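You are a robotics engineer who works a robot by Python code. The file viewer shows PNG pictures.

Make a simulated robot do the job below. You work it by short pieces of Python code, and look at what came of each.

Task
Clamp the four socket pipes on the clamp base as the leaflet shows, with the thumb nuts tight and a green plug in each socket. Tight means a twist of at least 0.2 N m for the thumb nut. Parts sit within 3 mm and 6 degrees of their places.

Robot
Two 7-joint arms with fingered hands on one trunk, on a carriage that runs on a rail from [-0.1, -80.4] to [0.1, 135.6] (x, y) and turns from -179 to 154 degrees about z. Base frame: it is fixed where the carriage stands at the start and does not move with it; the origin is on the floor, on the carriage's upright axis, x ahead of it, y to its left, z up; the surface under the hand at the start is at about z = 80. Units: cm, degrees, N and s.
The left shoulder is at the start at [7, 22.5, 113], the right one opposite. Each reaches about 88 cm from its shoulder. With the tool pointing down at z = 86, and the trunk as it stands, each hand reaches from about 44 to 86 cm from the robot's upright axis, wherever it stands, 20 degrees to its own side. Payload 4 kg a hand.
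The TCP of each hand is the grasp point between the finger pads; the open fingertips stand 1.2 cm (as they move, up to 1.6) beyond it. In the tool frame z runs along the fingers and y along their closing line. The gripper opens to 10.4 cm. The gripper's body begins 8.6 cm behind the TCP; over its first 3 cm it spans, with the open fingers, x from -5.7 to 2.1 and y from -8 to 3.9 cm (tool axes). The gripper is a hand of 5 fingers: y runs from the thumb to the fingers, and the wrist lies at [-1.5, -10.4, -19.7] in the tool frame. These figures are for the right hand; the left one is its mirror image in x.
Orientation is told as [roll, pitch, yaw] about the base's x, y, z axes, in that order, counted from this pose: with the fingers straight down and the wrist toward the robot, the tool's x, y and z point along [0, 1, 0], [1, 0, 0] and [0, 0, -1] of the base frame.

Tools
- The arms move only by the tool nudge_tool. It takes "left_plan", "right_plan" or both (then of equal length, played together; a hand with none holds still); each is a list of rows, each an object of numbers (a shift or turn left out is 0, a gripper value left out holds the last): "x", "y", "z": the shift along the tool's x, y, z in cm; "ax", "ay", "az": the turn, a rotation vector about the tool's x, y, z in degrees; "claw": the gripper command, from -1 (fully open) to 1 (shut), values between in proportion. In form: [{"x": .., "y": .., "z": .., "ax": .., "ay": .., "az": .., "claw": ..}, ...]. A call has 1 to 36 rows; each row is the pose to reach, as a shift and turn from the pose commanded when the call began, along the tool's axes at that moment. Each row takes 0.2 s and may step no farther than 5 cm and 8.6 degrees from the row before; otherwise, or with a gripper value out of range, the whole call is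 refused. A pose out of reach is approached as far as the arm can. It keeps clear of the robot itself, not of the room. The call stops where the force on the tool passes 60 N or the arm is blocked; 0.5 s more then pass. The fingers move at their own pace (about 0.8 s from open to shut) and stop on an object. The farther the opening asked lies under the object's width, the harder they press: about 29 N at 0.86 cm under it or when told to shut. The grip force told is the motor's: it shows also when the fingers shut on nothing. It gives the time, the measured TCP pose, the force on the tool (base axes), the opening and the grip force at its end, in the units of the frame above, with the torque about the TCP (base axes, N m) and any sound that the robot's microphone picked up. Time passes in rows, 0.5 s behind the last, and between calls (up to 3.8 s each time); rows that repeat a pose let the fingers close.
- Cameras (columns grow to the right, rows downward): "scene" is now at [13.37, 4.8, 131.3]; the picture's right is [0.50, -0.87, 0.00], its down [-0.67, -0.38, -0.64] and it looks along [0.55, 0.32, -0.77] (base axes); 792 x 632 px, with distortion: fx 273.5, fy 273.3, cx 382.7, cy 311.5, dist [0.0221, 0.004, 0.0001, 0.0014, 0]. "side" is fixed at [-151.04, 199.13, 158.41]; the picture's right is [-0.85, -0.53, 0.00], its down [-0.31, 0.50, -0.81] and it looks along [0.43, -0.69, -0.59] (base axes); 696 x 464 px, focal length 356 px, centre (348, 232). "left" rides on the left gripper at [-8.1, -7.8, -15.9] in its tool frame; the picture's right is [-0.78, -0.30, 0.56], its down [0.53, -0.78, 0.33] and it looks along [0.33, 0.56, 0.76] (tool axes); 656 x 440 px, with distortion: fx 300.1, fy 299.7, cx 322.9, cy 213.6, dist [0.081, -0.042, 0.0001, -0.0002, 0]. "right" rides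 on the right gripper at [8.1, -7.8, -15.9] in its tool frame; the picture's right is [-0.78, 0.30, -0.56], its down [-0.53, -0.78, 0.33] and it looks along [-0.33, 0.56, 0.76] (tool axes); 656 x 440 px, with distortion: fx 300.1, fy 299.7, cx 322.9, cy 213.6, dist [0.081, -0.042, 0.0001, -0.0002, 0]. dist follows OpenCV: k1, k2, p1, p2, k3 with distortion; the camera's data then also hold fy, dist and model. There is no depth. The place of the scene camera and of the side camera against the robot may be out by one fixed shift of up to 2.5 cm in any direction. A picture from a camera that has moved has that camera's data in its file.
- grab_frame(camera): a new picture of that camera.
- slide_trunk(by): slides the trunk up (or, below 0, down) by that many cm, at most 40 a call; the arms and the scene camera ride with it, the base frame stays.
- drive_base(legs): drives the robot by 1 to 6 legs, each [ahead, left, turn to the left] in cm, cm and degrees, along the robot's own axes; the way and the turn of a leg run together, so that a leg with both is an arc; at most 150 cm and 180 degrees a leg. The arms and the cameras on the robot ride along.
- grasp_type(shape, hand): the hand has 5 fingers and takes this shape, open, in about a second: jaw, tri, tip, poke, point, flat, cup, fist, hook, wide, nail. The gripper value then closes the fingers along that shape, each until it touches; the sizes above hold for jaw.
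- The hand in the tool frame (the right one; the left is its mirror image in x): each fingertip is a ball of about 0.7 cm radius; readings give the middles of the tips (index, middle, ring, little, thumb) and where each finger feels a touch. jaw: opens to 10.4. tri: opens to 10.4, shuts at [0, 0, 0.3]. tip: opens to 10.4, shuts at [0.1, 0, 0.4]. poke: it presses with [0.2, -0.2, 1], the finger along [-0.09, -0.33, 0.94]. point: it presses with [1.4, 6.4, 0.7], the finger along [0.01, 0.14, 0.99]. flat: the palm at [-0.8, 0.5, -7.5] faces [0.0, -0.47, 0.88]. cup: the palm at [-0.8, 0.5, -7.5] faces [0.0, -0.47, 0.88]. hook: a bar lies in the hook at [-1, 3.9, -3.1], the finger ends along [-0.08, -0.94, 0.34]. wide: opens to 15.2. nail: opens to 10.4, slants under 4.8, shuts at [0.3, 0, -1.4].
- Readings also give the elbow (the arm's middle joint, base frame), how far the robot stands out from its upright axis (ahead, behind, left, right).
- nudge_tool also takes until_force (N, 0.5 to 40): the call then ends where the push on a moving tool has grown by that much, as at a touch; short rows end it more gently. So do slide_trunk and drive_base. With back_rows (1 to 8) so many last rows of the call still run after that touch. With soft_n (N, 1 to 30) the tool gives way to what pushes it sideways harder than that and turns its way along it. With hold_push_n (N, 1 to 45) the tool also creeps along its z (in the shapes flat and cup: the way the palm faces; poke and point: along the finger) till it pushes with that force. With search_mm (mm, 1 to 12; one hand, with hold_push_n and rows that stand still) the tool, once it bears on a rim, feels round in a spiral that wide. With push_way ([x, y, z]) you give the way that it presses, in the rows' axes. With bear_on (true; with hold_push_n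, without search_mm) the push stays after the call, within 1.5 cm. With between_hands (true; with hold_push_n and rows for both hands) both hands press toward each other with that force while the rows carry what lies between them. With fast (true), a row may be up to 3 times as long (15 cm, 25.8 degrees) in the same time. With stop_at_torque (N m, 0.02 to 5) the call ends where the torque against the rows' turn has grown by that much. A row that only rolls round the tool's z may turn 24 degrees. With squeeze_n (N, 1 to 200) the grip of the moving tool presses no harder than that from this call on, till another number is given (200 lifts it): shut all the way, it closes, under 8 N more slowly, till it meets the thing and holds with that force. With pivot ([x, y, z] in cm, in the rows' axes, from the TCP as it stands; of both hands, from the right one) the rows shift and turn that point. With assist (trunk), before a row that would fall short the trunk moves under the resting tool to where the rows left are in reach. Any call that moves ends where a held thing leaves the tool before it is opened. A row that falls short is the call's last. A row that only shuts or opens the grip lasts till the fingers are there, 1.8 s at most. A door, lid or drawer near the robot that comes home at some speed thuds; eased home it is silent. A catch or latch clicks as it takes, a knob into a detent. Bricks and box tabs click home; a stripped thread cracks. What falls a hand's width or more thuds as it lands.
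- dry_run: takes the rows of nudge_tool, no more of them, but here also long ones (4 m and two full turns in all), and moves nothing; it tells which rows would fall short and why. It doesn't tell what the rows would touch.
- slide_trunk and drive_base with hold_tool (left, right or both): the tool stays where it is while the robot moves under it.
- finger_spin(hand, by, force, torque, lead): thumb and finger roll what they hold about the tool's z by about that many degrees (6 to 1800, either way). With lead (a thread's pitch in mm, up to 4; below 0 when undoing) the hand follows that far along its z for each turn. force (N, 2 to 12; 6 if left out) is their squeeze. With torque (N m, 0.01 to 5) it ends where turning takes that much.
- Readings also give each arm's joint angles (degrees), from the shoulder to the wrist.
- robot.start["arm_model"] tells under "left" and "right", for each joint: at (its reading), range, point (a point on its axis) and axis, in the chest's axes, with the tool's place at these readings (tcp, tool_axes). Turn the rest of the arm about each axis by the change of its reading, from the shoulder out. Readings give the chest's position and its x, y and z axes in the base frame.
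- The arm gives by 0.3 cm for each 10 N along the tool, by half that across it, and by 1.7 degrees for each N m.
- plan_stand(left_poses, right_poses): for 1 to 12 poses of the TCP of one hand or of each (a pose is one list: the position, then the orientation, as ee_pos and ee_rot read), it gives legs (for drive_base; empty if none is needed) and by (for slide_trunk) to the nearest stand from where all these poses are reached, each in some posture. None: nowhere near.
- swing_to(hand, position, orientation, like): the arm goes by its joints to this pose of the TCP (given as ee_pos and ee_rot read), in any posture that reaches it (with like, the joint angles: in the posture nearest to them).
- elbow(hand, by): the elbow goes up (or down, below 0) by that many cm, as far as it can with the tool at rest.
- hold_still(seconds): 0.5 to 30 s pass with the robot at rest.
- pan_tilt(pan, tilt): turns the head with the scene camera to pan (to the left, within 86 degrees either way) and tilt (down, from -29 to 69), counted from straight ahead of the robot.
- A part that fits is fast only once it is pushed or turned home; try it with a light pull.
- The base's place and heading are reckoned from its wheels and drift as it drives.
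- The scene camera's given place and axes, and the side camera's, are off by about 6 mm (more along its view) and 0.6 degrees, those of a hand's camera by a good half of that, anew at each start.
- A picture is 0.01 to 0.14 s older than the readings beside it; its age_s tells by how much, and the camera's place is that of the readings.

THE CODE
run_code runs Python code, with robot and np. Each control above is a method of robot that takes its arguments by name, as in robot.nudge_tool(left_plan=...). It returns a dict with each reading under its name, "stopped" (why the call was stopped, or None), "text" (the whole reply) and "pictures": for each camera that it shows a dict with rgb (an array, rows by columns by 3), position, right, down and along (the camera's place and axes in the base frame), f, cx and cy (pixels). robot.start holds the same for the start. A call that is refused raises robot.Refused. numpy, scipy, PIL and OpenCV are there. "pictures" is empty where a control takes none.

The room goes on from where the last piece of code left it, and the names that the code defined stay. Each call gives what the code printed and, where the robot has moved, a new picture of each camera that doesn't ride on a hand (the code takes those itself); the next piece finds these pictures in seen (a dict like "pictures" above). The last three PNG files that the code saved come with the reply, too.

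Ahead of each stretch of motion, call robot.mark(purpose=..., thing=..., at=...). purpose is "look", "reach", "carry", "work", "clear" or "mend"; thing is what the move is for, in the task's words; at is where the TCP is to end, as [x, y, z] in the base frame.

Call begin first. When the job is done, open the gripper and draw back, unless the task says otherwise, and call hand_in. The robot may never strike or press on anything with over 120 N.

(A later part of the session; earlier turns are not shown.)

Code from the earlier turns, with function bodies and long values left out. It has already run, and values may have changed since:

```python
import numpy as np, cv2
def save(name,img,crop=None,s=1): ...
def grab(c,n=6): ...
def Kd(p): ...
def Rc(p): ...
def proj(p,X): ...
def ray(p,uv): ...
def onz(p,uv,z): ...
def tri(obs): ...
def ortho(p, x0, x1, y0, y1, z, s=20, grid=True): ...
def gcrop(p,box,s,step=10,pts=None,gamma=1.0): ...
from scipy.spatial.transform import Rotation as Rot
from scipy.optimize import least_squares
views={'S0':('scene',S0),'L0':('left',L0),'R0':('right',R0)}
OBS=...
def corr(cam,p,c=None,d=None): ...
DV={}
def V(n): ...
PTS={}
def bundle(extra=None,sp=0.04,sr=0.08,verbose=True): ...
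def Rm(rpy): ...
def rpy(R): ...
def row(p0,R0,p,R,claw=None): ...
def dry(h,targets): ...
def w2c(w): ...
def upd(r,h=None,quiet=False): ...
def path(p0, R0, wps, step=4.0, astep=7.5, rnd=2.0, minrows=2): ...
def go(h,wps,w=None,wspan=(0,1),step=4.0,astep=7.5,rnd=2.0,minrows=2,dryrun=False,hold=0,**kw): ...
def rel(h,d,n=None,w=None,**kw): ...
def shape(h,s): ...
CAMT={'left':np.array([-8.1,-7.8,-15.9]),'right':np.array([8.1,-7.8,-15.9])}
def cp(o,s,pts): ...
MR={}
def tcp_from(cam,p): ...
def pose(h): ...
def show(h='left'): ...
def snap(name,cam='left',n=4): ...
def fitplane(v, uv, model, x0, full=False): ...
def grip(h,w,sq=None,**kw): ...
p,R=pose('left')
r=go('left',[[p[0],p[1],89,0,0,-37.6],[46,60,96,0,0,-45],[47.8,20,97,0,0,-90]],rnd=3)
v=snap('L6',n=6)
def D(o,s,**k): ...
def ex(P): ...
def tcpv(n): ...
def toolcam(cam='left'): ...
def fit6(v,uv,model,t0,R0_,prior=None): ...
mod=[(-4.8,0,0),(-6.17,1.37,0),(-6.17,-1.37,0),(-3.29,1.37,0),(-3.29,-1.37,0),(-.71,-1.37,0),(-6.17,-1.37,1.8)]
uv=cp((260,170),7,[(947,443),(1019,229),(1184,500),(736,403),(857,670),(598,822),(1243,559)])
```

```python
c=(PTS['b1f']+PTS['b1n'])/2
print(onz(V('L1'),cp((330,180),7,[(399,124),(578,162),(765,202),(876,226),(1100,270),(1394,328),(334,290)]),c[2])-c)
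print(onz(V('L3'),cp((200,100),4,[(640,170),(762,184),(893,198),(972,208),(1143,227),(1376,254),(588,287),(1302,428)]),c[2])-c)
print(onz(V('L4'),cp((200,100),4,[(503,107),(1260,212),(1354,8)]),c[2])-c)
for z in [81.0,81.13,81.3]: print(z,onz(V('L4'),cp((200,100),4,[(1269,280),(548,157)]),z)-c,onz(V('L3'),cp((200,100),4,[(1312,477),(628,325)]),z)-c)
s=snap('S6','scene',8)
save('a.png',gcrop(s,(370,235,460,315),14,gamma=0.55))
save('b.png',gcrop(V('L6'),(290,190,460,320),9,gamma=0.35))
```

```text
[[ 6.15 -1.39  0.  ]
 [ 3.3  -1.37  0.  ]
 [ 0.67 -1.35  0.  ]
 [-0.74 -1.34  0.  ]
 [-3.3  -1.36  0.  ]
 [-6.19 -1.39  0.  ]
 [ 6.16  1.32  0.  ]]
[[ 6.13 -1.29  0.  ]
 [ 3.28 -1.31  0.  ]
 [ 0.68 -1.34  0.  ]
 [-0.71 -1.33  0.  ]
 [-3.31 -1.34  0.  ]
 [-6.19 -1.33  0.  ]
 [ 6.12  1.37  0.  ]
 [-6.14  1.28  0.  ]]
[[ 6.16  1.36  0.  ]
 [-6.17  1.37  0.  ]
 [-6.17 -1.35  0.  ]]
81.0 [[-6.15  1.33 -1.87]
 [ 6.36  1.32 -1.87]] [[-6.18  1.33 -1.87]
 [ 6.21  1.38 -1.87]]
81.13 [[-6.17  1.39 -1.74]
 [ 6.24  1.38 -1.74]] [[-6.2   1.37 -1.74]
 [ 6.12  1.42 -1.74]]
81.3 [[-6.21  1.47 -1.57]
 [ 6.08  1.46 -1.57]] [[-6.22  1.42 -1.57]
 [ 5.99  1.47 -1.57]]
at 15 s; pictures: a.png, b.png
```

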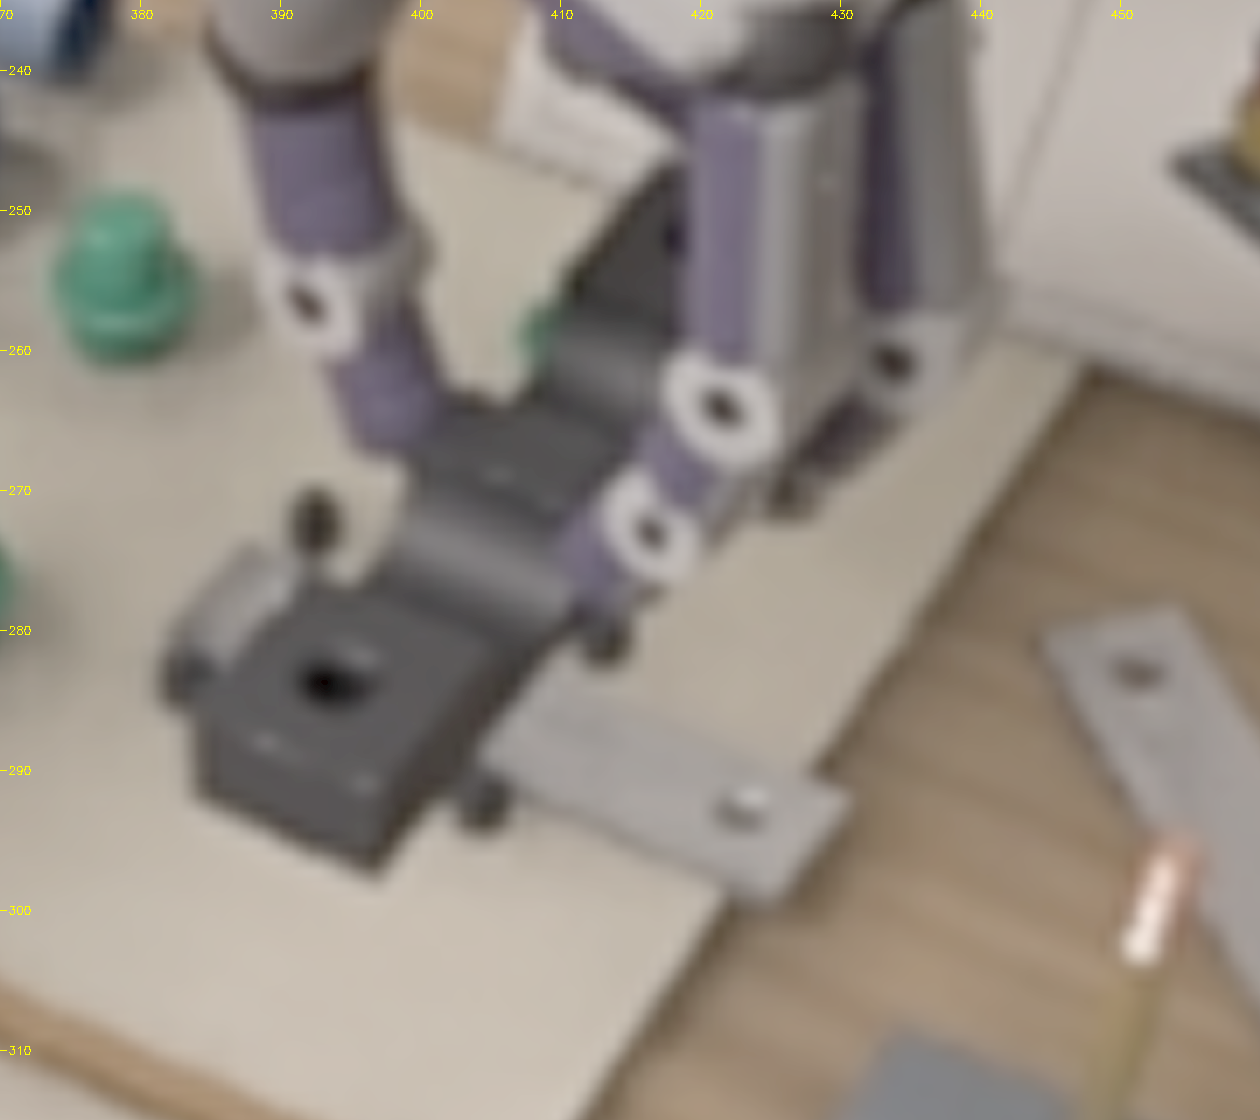

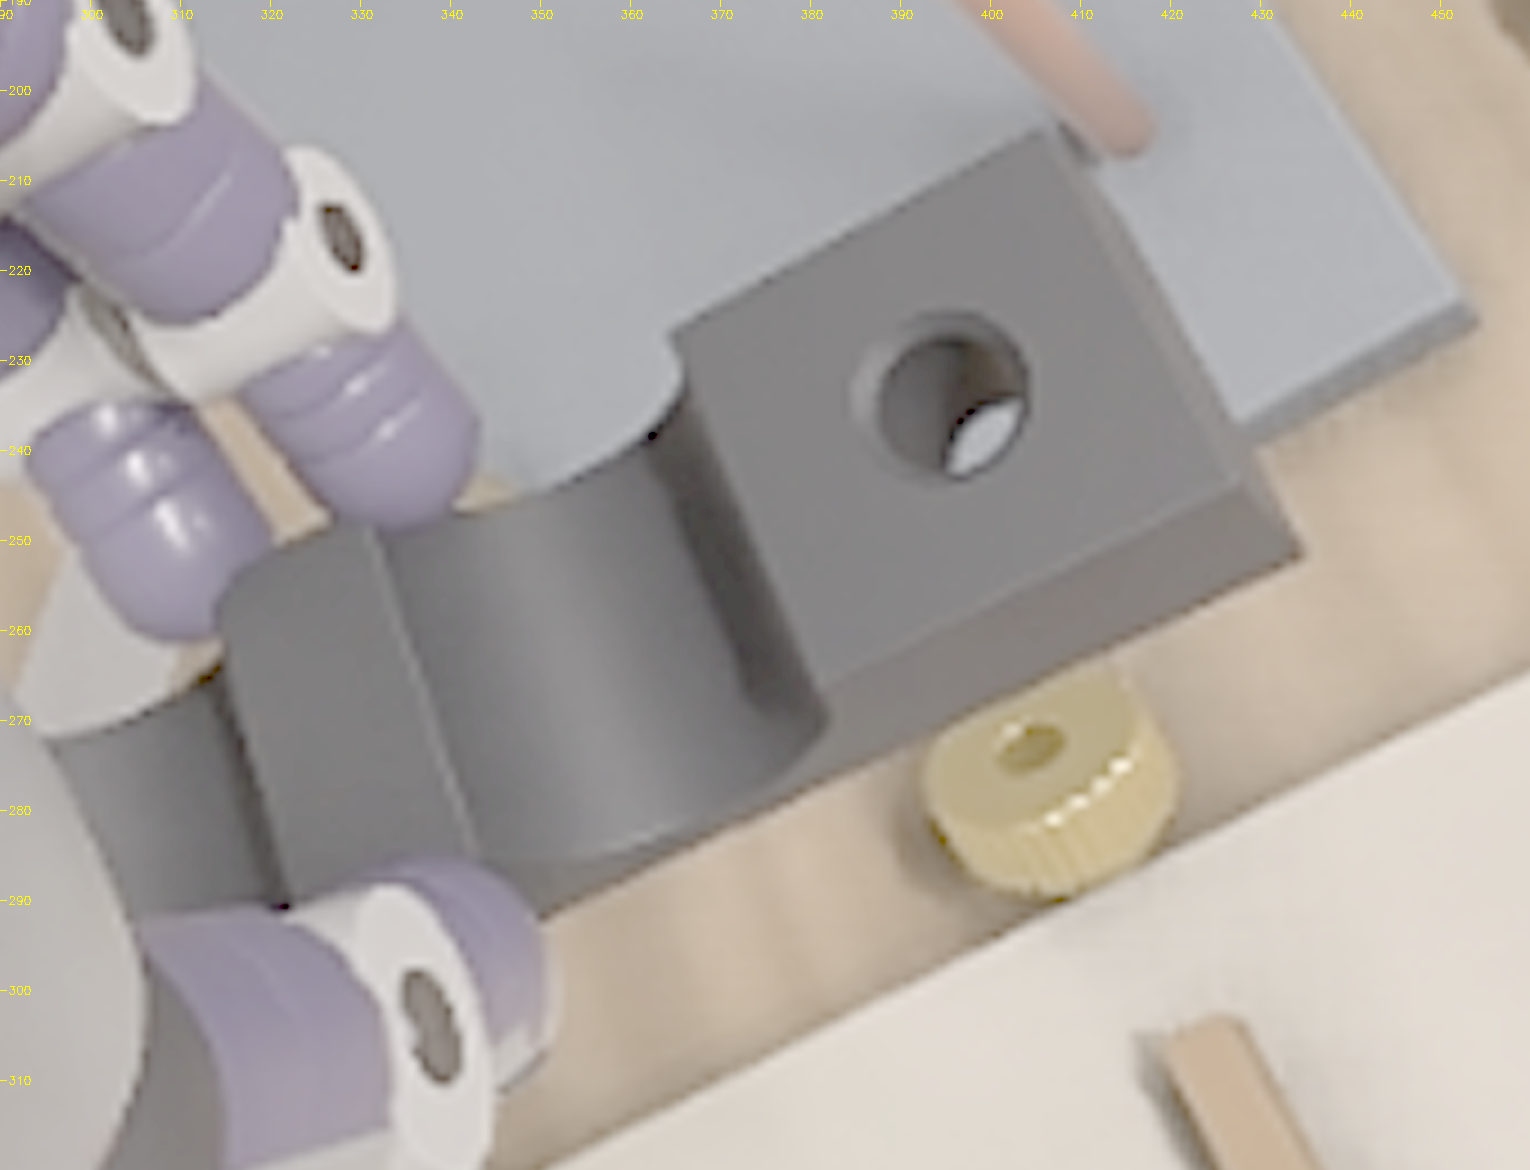

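```python
from scipy.ndimage import map_coordinates, gaussian_filter
def seg(a,b,n=None,m=0.12):
    a=np.array(a,float);b=np.array(b,float);L=np.linalg.norm(b-a)
    n=n or 10
    t=np.linspace(m/L,1-m/L,n)[:,None]; return a+(b-a)*t
def arc(c,r,u,w,a0,a1,n=14):
    t=np.radians(np.linspace(a0,a1,n))[:,None]; return np.array(c,float)+r*(np.cos(t)*np.array(u,float)+np.sin(t)*np.array(w,float))
def prep(v,gamma=1.0):
    im=255*(v['rgb'].astype(float)/255)**gamma
    return [gaussian_filter(im[...,k],0.6) for k in range(3)]
def findedge(ch,uv,nrm,rng,thr):
    s=np.arange(-rng-.5,rng+.51,0.25)
    Q=uv[:,None,:]+s[None,:,None]*nrm[:,None,:]; tg=np.c_[-nrm[:,1],nrm[:,0]]
    I=0
    for o in(-.7,0,.7):
        q=Q+o*tg[:,None,:]
        I=I+np.stack([map_coordinates(c,[q[...,1],q[...,0]],order=3,mode='nearest',prefilter=False) for c in ch],-1)/3
    G=np.linalg.norm(I[:,4:]-I[:,:-4],axis=2); ss=s[2:-2]
    k=np.argmax(G*np.exp(-.5*(ss/(1.5*rng))**2),1); ok=(k>0)&(k<len(ss)-1); k=np.clip(k,1,len(ss)-2); i=np.arange(len(k))
    for _ in range(2):
        k=np.clip(k+np.sign(np.where((G[i,k+1]>G[i,k])|(G[i,k-1]>G[i,k]),G[i,k+1]-G[i,k-1],0)).astype(int),1,len(ss)-2)
    a,b,c=G[i,k-1],G[i,k],G[i,k+1]; d=np.clip(0.5*(a-c)/np.minimum(a-2*b+c,-1e-6),-1,1)
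    return ss[k]+d*0.25, ok&(b>thr), b
def edgefit(vs,fn,x0,sig,rngs=(3,2,1.5,1.2),thr=5,gamma=0.8,draw=None,s=7,fname='a.png'):
    # fn(x)-> per view: list of polylines (3D, in that view's frame)
    x0=np.array(x0,float); x=x0.copy(); chs=[prep(v,gamma) for v in vs]
    for rng in rngs:
        dat=[]
        for v,ch,pl in zip(vs,chs,fn(x)):
            U=[proj(v,q) for q in pl]; T=np.vstack([np.gradient(u,axis=0) for u in U]); U=np.vstack(U)
            T/=np.linalg.norm(T,axis=1,keepdims=True)+1e-9; N=np.c_[-T[:,1],T[:,0]]
            d,ok,b=findedge(ch,U,N,rng,thr); H,W=ch[0].shape
            ok&=(U[:,0]>3)&(U[:,0]<W-4)&(U[:,1]>3)&(U[:,1]<H-4)
            dat.append((U+d[:,None]*N,N,ok,np.minimum(1,b/(3*thr))))
        def f(x):
            r=[(((proj(v,np.vstack(pl))-E)*N).sum(1)*w)[ok]/0.3 for v,pl,(E,N,ok,w) in zip(vs,fn(x),dat)]
            return np.r_[np.concatenate(r),(x-x0)/np.array(sig)]
        sol=least_squares(f,x,loss='cauchy',x_scale=np.array(sig)); x=sol.x
    sd=np.sqrt(np.diag(np.linalg.pinv(sol.jac.T@sol.jac)))
    print('fit',np.round(x,2),'sd',np.round(sd,2),'n',sum(d[2].sum() for d in dat),'med px %.2f'%(np.median(np.abs(sol.fun[:-len(x)]))*.3))
    if draw is not None:
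        ims=[]
        for v,pl in zip(vs,fn(x)):
            U=proj(v,np.vstack(pl)); box=draw if draw is not True else (int(U[:,0].min())-25,int(U[:,1].min())-20,int(U[:,0].max())+25,int(U[:,1].max())+20)
            im=gcrop(v,box,s,gamma=0.6)
            for u,w in U: cv2.circle(im,(int(round((u-box[0])*s)),int(round((w-box[1])*s))),2,(0,255,255),-1)
            ims.append(im)
        W=max(i.shape[1] for i in ims); save(fname,np.vstack([np.pad(i,((0,0),(0,W-i.shape[1]),(0,0))) for i in ims]))
    return x
def XF(x,pl):
    R=Rot.from_rotvec(np.radians(x[3:6])).as_matrix(); return [q@R.T+x[:3] for q in pl]
HL,HW=6.17,1.36
def black_edges(H=1.78,r=1.31,zc=-0.1):
    a=np.degrees(np.arcsin(-zc/r))+6
    return [seg((-HL,HW,0),(-3.3,HW,0),14),arc((-2,HW,zc),r,(1,0,0),(0,0,1),50,180-a-12),seg((-.2,HW,0),(.6,HW,0),4),arc((2,HW,zc),r,(1,0,0),(0,0,1),85,140,6),
      seg((-HL,-HW,H),(-1.2,-HW,H),22),seg((-HL,-HW,H),(-HL,HW,H),12),seg((-HL,HW,0),(-HL,HW,H),4),
      seg((-3.3,-HW,0),(-3.3,HW,0)),seg((-.7,-HW,0),(-.7,HW,0)),seg((.7,-HW+.2,0),(.7,HW,0)),seg((-HL,-HW,0),(-3.3,-HW,0)),seg((-HL,-HW,0),(-HL,HW,0)),arc((-2,-HW,zc),r,(1,0,0),(0,0,1),a+20,180-a)]
def held(n,cam='left'):
    t=toolcam(cam); t['rgb']=views[n][1]['rgb']; return t
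x5=edgefit([held('L5')],lambda x:[XF(x,black_edges(*x[6:]))],[0,-.2,-.15,0,1,0,1.78,1.31,-.1],[.5,.5,.3,3,3,3,.05,.05,.1],draw=True,fname='a.png')
x6=edgefit([held('L6')],lambda x:[XF(x,black_edges(*x[6:]))],[0.1,0,-.11,0,3,1.5,1.78,1.31,-.1],[.5,.5,.3,3,3,3,.05,.05,.1],draw=True,fname='b.png')
```

```text
fit [ 0.02 -0.18 -0.11 -1.38 -0.52  1.01  1.84  1.26  0.04] sd [0.01 0.03 0.05 0.7  0.31 0.15 0.07 0.03 0.08] n 121 med px 0.12
fit [ 0.12  0.06 -0.05 -2.4   2.07  2.48  1.97  1.24  0.12] sd [0.01 0.02 0.03 0.47 0.21 0.11 0.05 0.02 0.05] n 133 med px 0.06
at 15 s; pictures: a.png, b.png
```

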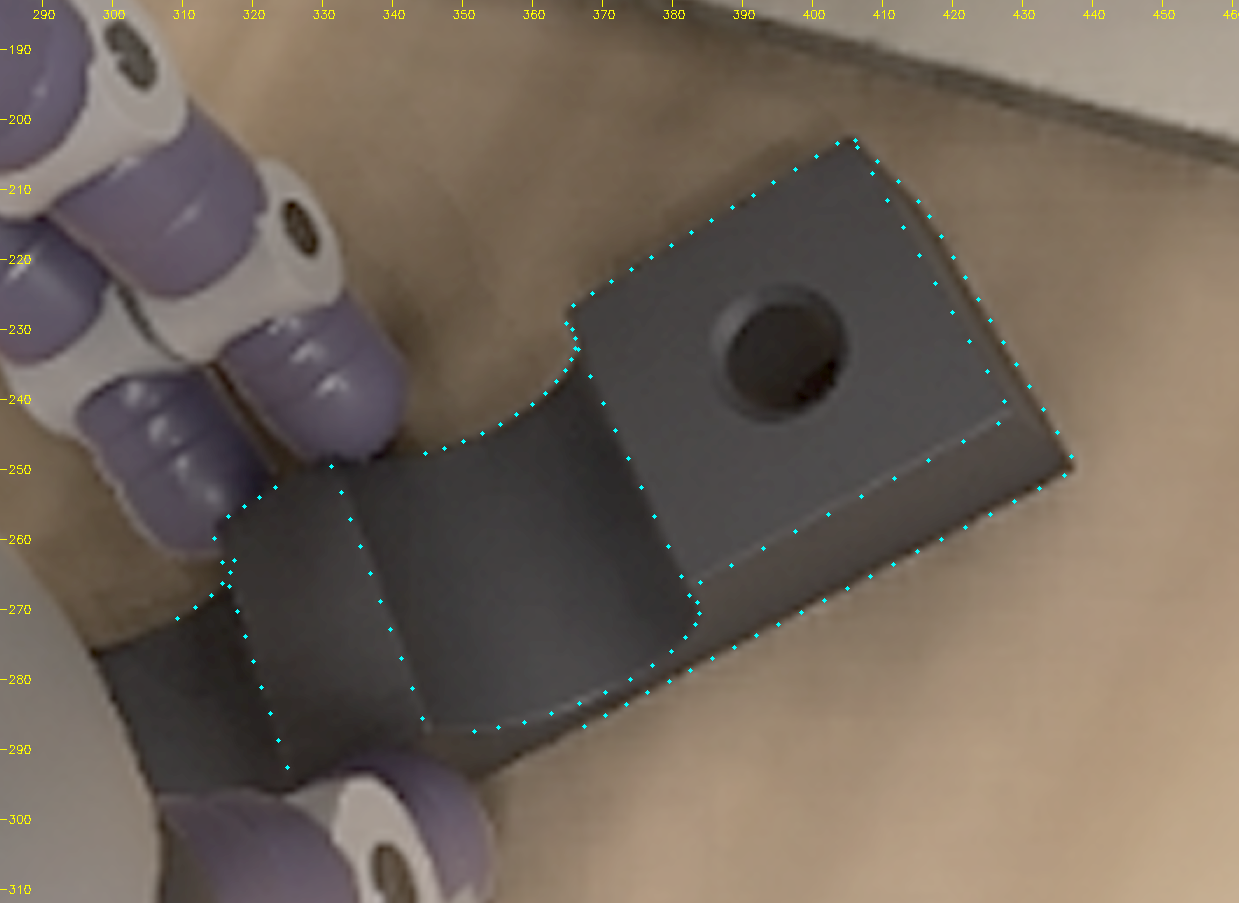

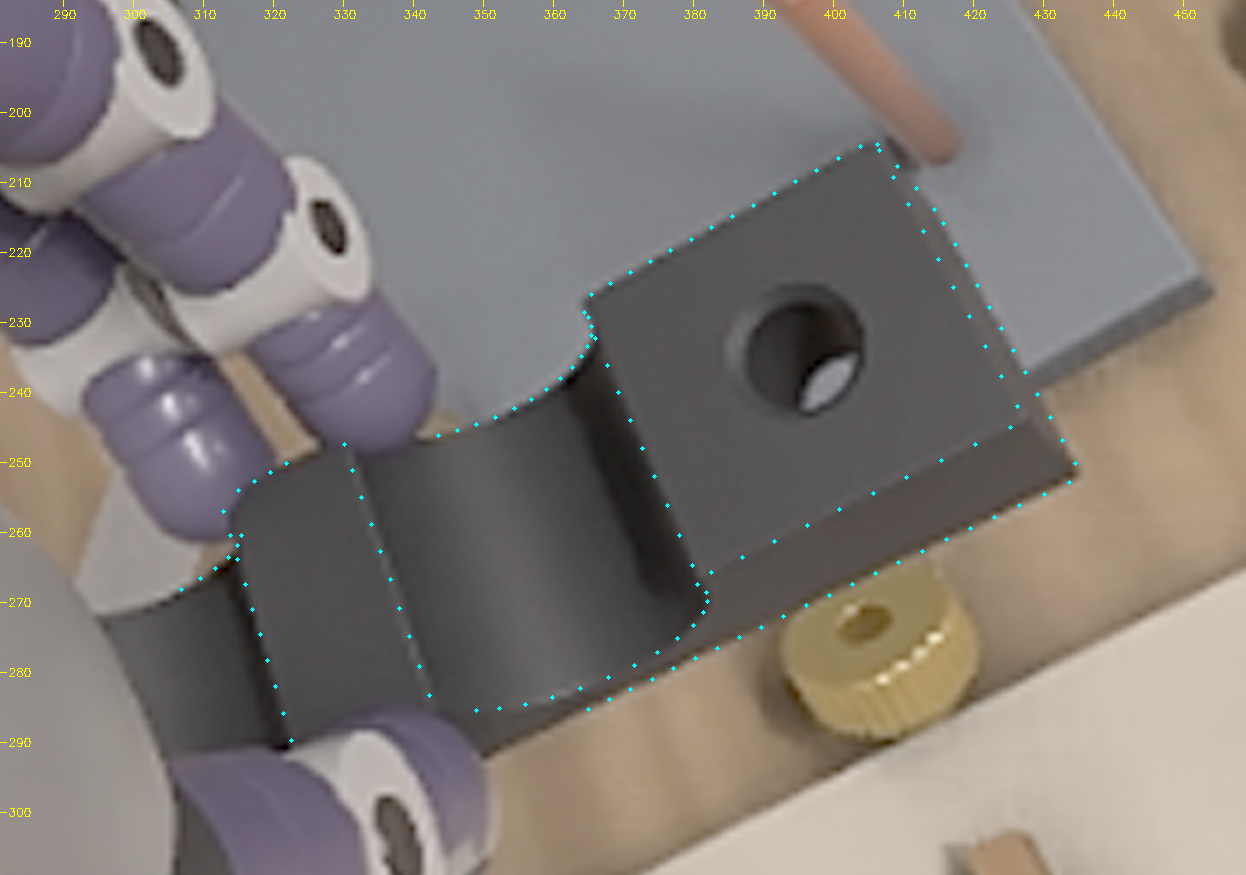

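```python
def black_edges(H=1.78,r=1.31,zc=-0.1,HL=6.17,HW=1.36,g1=3.3,g0=.7):
    a=12
    return [seg((-HL,HW,0),(-g1,HW,0),14),arc((-2,HW,zc),r,(1,0,0),(0,0,1),50,180-a-12),seg((-.2,HW,0),(.6,HW,0),4),arc((2,HW,zc),r,(1,0,0),(0,0,1),85,140,6),
      seg((-HL,-HW,H),(-1.2,-HW,H),22),seg((-HL,-HW,H),(-HL,HW,H),12),seg((-HL,HW,0),(-HL,HW,H),4),
      seg((-g1,-HW,0),(-g1,HW,0)),seg((-g0,-HW,0),(-g0,HW,0)),seg((g0,-HW+.2,0),(g0,HW,0)),seg((-HL,-HW,0),(-g1,-HW,0)),seg((-HL,-HW,0),(-HL,HW,0)),arc((-2,-HW,zc),r,(1,0,0),(0,0,1),a+20,180-a)]
p5,R5=tcpv('L5'); Rp=R5.T@Rm([0,0,-37.6]); print(p5,np.degrees(Rot.from_matrix(Rp).as_rotvec()))
rv=np.degrees(Rot.from_matrix(Rp).as_rotvec())
xx=edgefit([held('L5'),held('L6')],lambda x:[XF(x[:6],black_edges(*x[12:])),XF(x[6:12],black_edges(*x[12:]))],
  [0,-.2,-.28,rv[0],rv[1],0,.1,0,-.2,0,2,2,1.78,1.3,0,6.17,1.36,3.3,.7],[.5,.5,.04,.15,.15,3,.5,.5,.3,3,3,3,.03,.05,.1,.03,.02,.03,.03])
BS=xx[12:]; xh=xx[6:12]
```

```text
[45.36 71.67 81.99] [-0.2   0.33 -0.07]
fit [ 0.01 -0.16 -0.07 -0.2   0.26  0.71  0.09  0.06 -0.05 -0.23  2.8   2.15
  1.72  1.22  0.06  6.17  1.39  3.26  0.72] sd [0.04 0.04 0.07 0.15 0.19 0.12 0.04 0.04 0.07 0.4  0.31 0.15 0.03 0.03
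 0.04 0.03 0.01 0.02 0.01] n 247 med px 0.06
at 15 s; pictures: none, as the robot has not moved
```

```python
def hand_for(xh,pos,Rpart):
    Rin=Rot.from_rotvec(np.radians(xh[3:6])).as_matrix()
    R=Rpart@Rin.T; return np.array(pos)-R@xh[:3],R
def pair(k):
    n=(PTS['tN'+k]+PTS['gN'+k])/2; f=(PTS['tF'+k]+PTS['gF'+k])/2 if 'tF'+k in PTS else PTS['gF'+k]
    d=f-n; return (n+f)[:2]/2,np.degrees(np.arctan2(d[1],d[0]))
c,a=pair('R'); print(c,a)
pt,Rt=hand_for(xh,[c[0],c[1],92.3],Rm([0,-1,-90+a])); print(pt,rpy(Rt))
r=go('left',[(pt+[0,5,3.5],Rt),(pt+[0,0,2],Rt),(pt,Rt)],step=2.5,rnd=1.5,hold=1)
print(r['left_joint angles']); v=snap('L7',n=6); show()
save('a.png',gcrop(v,(270,150,480,320),7,gamma=0.6,pts=proj(v,[PTS['tNR'],PTS['gNR'],PTS['tFR']])))
s=snap('S7','scene',8)
save('b.png',gcrop(s,(470,290,570,410),10,gamma=0.6))
```

```text
[47.68 -2.67] 0.2742163346638516
[47.59 -2.61 92.25] [ -2.83  -0.72 -87.58]
t 17.7 stop: None | pos [47.59, -2.59, 92.06] rot [-2.6, -0.5, -87.1] F [-0.5, 0.0, -0.4] T [0.0, 0.02, 0.03] w 2.2 grip 8.8
[58.8, 20.9, -52.3, 101.6, 79.2, -83.4, -19.0]
settled [47.5  -2.71 92.06] [ -2.7   -0.63 -87.22]
at 18 s; pictures: scene, side, a.png, b.png
```

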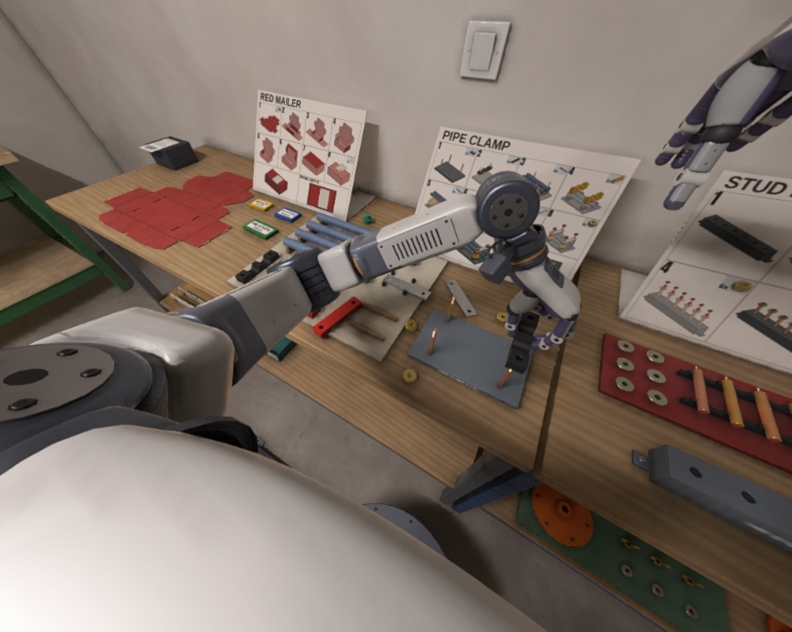

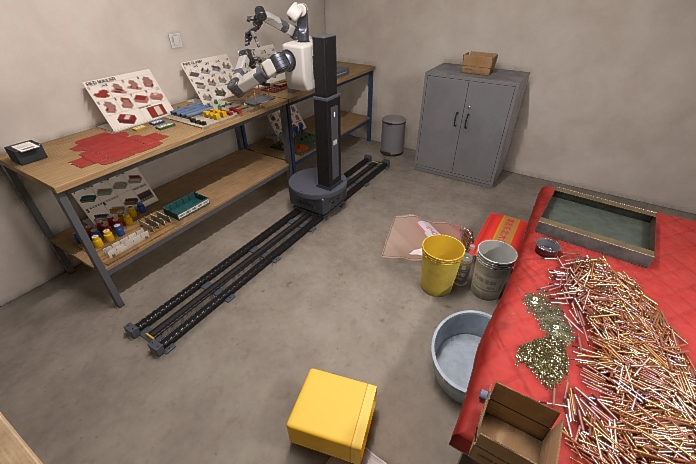

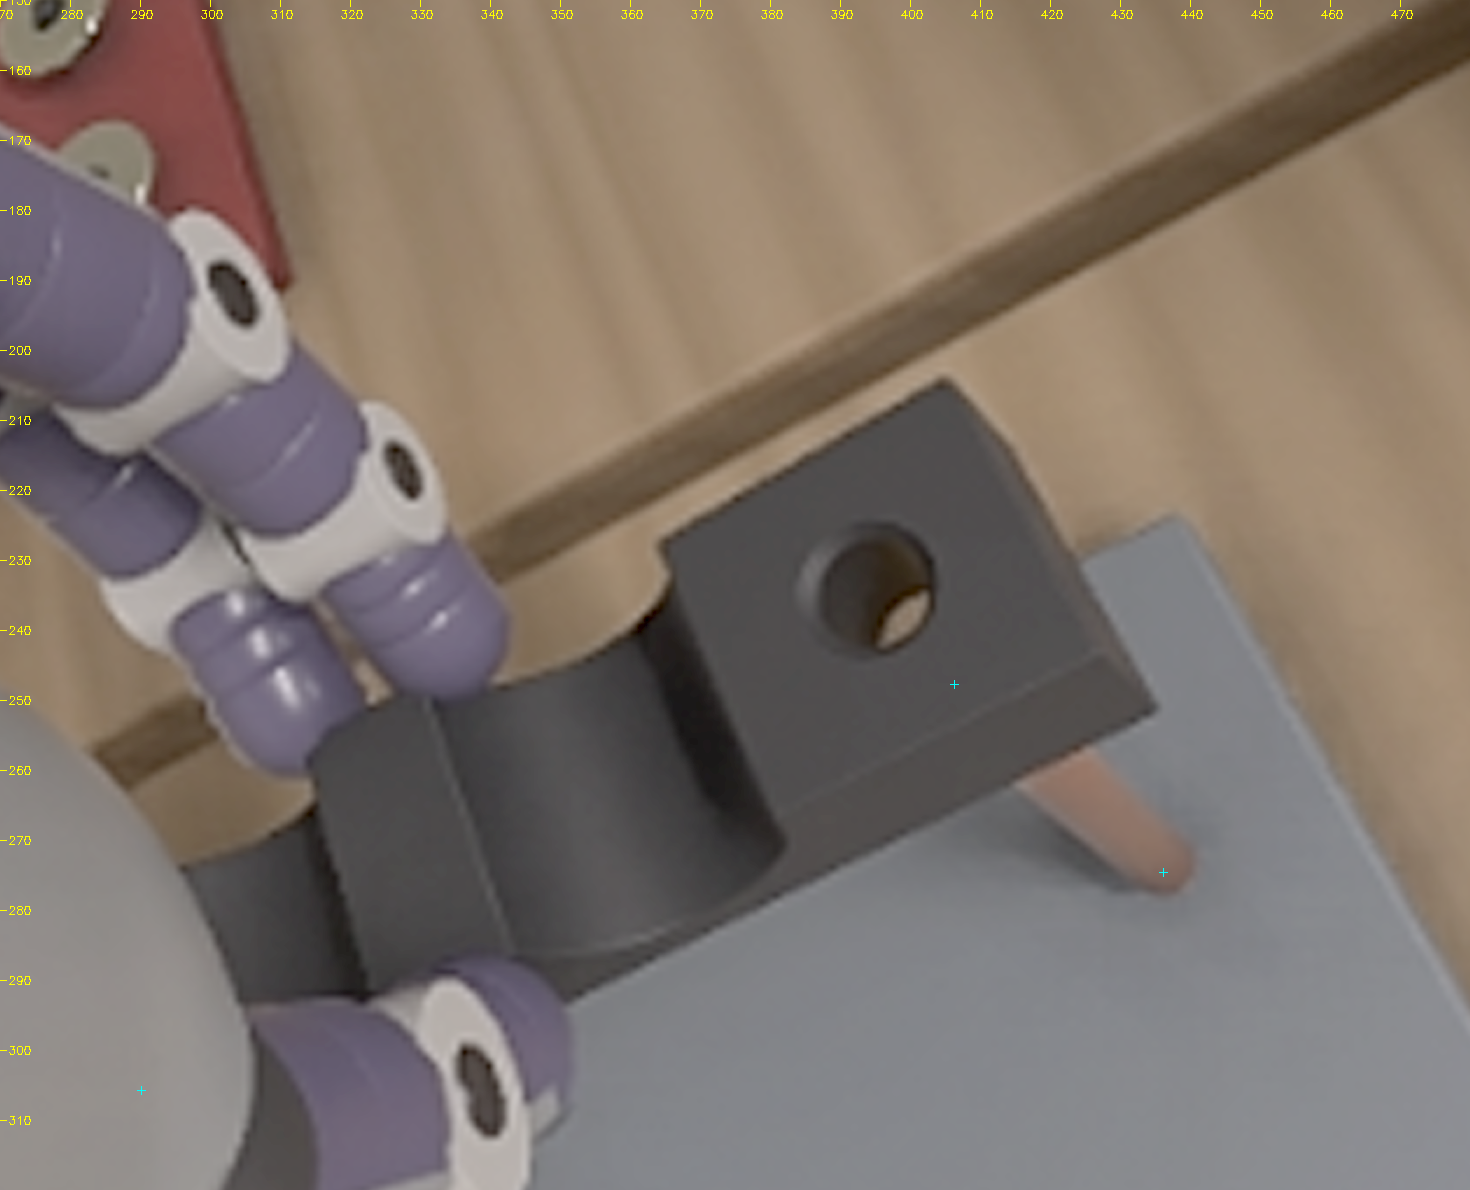

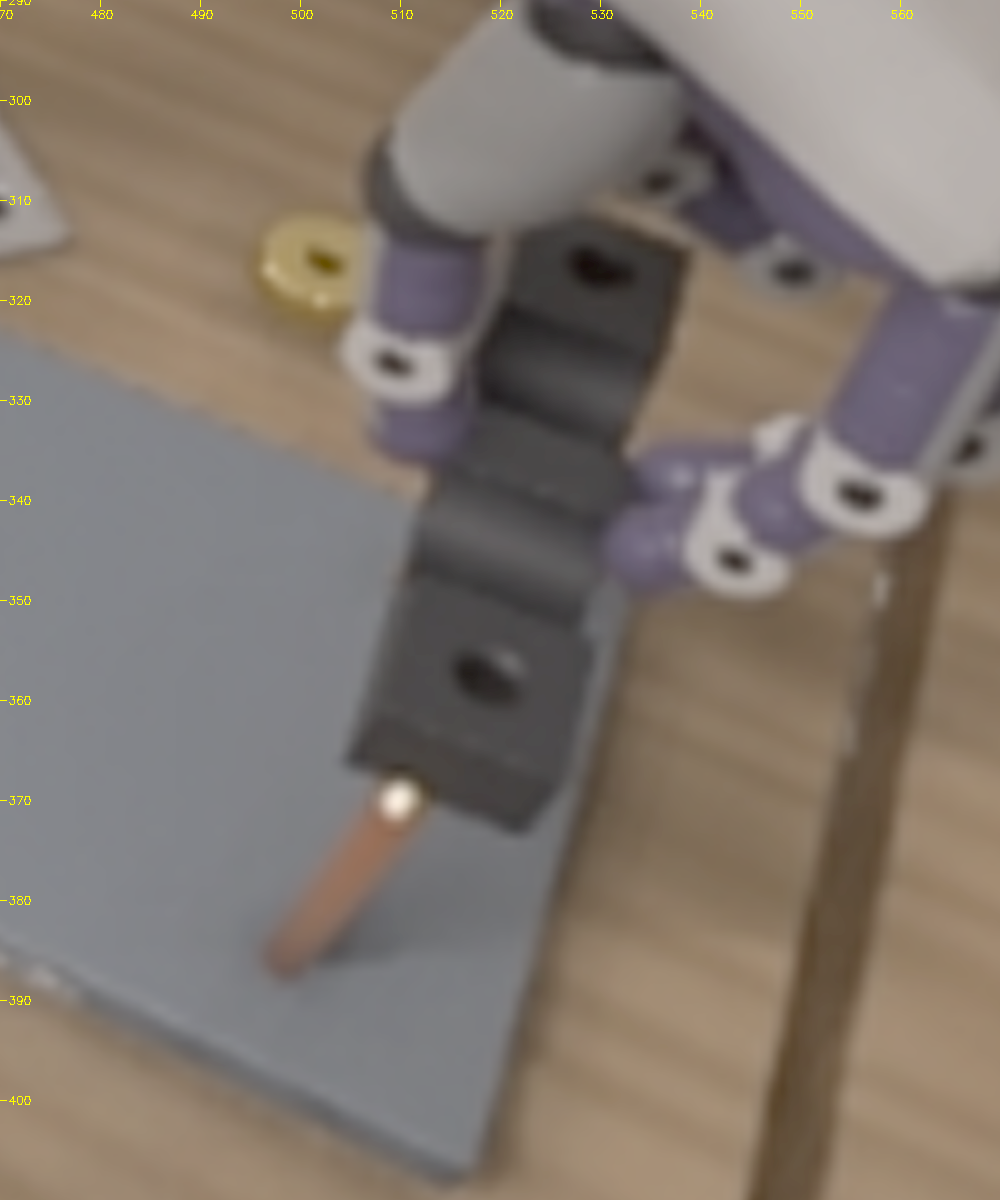

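```python
OBS['L7']=D((270,150),7,gNR=(1163,862),bNR=(1177,513))
OBS['S7']={**D((470,290),10,gNR=(288,953),bNR=(471,1168)),'nutB':(502.4,316.0)}
bundle(ex,sp=0.08,sr=0.12,verbose=False); print(DV['L7'],DV['S7'])
xh=edgefit([held('L7')],lambda x:[XF(x,black_edges(*BS))],xh,[.5,.5,.3,3,3,3])
def holes_world(n,xh,H=0):
    # held part's holes in the world, through the view's own correction
    v=V(n); t=toolcam(views[n][0]); P=XF(xh,[np.array([[-4.79,0,H],[4.79,0,H]])])[0]
    return (P-t['position'])@Rc(t).T@Rc(v)+v['position']
h=holes_world('L7',xh); print(h,holes_world('L7',xh,1.75)); print(PTS['tNR'],PTS['tFR'])
for uv,z in zip(cp((470,290),10,[(490,675),(601,266)]),h[:,2]): print(onz(V('S7'),[uv],z))
```

```text
[ 0.01  0.03 -0.02  0.05 -0.02 -0.02] [ 0.01  0.   -0.01 -0.    0.02  0.01]
fit [ 0.11 -0.06 -0.03 -0.19  1.5   1.72] sd [0.01 0.01 0.02 0.35 0.23 0.12] n 128 med px 0.07
[[42.83 -2.69 92.16]
 [52.41 -2.52 91.96]] [[42.8  -2.72 90.41]
 [52.37 -2.55 90.21]]
[42.88 -2.74 89.81] [52.42 -2.69 89.76]
[[42.79 -2.63 92.16]]
[[52.38 -2.42 91.96]]
at 18 s; pictures: none, as the robot has not moved
```

```python
def trim(h,dxy,dyaw,dzs,dR=None,**kw):
    p0,R0_=pose(h); R=Rot.from_euler('z',dyaw,degrees=True).as_matrix()@(R0_ if dR is None else dR@R0_)
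    rows=[row(p0,R0_,p0+[dxy[0],dxy[1],dz],R) for dz in dzs]
    return upd(robot.nudge_tool(**{h+'_plan':rows},**kw),h)
r=trim('left',[.07,-.08],-.7,[-.1,-.3,-.6,-.9,-1.3,-1.8,-2.3,-2.8,-3.3,-3.8],until_force=4)
print(r['left_fingertips'],r.get('left_touch'))
v=snap('L8'); s=snap('S8','scene')
save('a.png',gcrop(v,(270,150,480,320),5,gamma=0.6))
save('b.png',gcrop(s,(470,290,570,410),8,gamma=0.6))
```

```text
t 19.6 stop: stopped in row 7 (left hand): the force on the tool changed by as much as was asked; the commanded pose now lies on the row's line, as far along as the tool got | pos [47.6, -2.72, 90.65] rot [-2.7, -0.8, -88.0] F [-1.3, -1.4, -0.3] T [-0.04, 0.01, -0.03] w 2.2 grip 11.8
[[-0.82, 1.67, 0.3], [0.93, 1.88, 0.37], [2.53, -0.38, -6.59], [3.71, -0.5, -6.95], [0.1, -2.0, 0.27]] [[-0.71, 1.28, 0.45], [0.83, 1.38, 0.42], None, None, [0.03, -1.54, 0.35]]
at 20 s; pictures: scene, side, a.png, b.png
```

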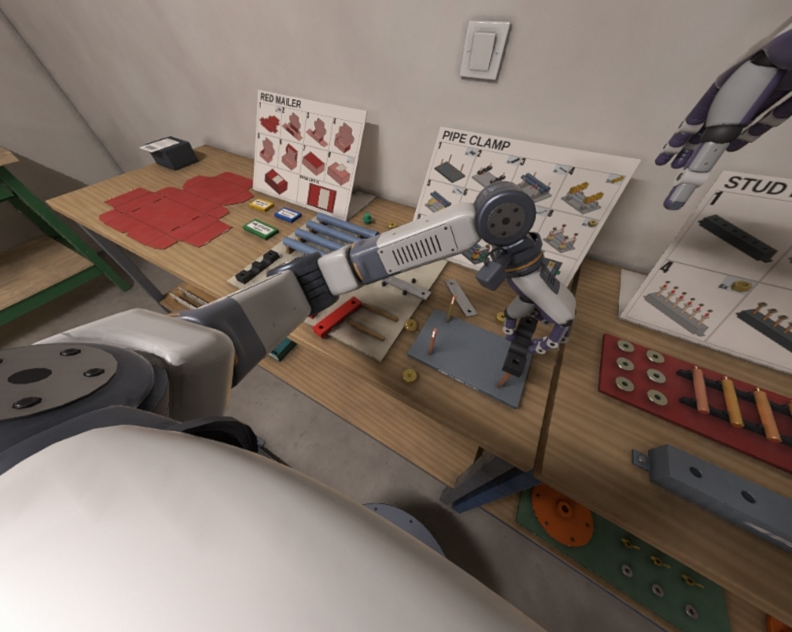

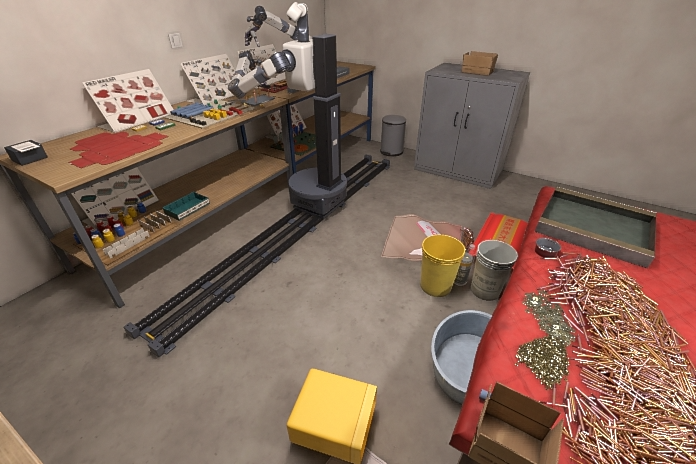

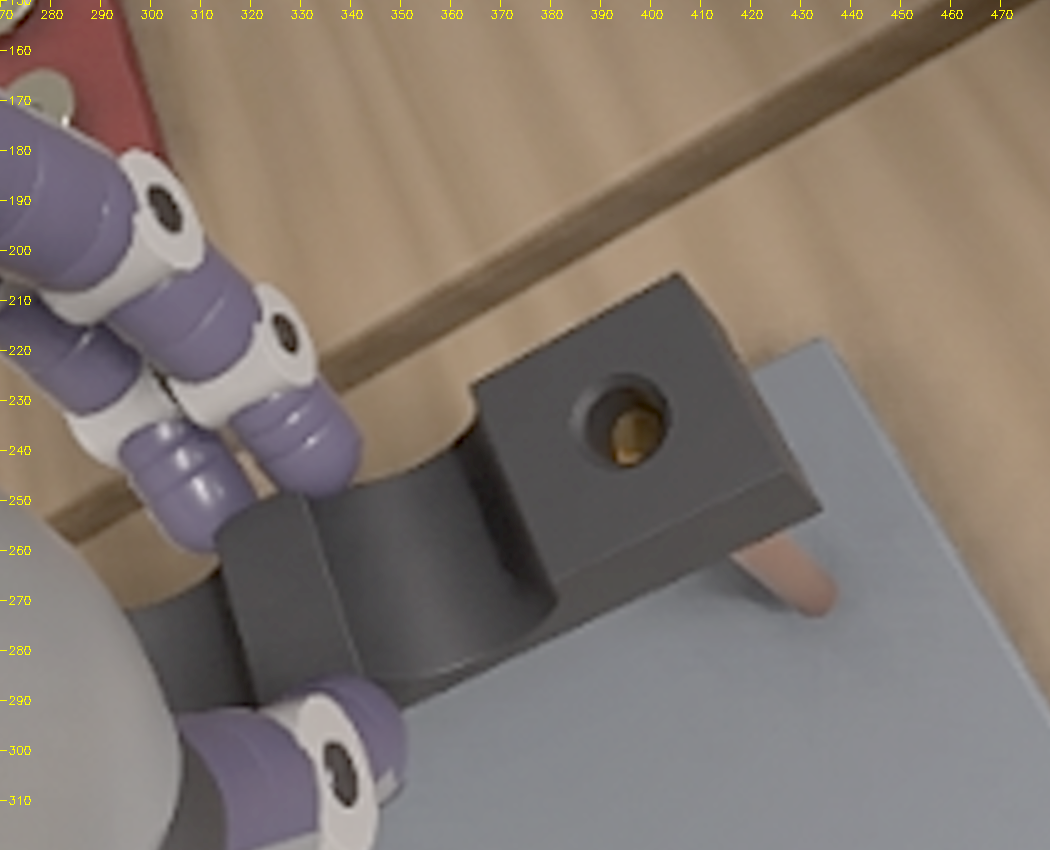

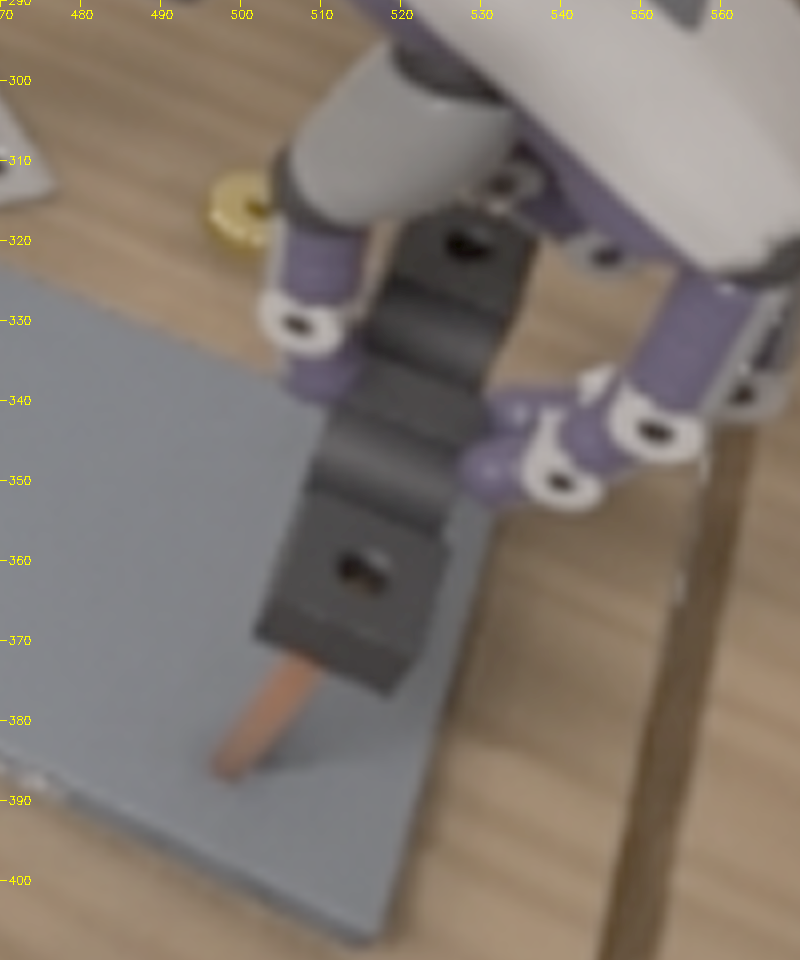

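```python
p,R=pose('left')
r=trim('left',[-.03,-.04],0,list(np.linspace(0,83.6-p[2],11)[1:]),until_force=8)
print(r['left_fingertips'],r.get('left_touch'))
v=snap('L8'); s=snap('S8','scene'); show()
save('a.png',gcrop(v,(270,150,480,320),5,gamma=0.6))
save('b.png',gcrop(s,(470,290,570,410),8,gamma=0.6))
```

```text
t 22.7 stop: stopped in row 9 (left hand): the force on the tool changed by as much as was asked; the commanded pose now lies on the row's line, as far along as the tool got | pos [47.66, -2.71, 85.59] rot [-2.1, -0.4, -88.3] F [-0.4, -3.1, 1.2] T [0.1, -0.12, -0.18] w 2.23 grip 12.1
[[-0.8, 1.71, 0.44], [0.8, 1.78, 0.24], [2.53, -0.38, -6.59], [3.71, -0.5, -6.95], [-0.02, -1.92, 0.3]] [[-0.61, 1.31, 0.38], [0.8, 1.26, 0.29], None, [3.89, 0.04, -4.64], [0.0, -1.48, 0.35]]
settled [47.49 -2.7  85.6 ] [ -1.98  -0.46 -88.16]
at 23 s; pictures: scene, side, a.png, b.png
```

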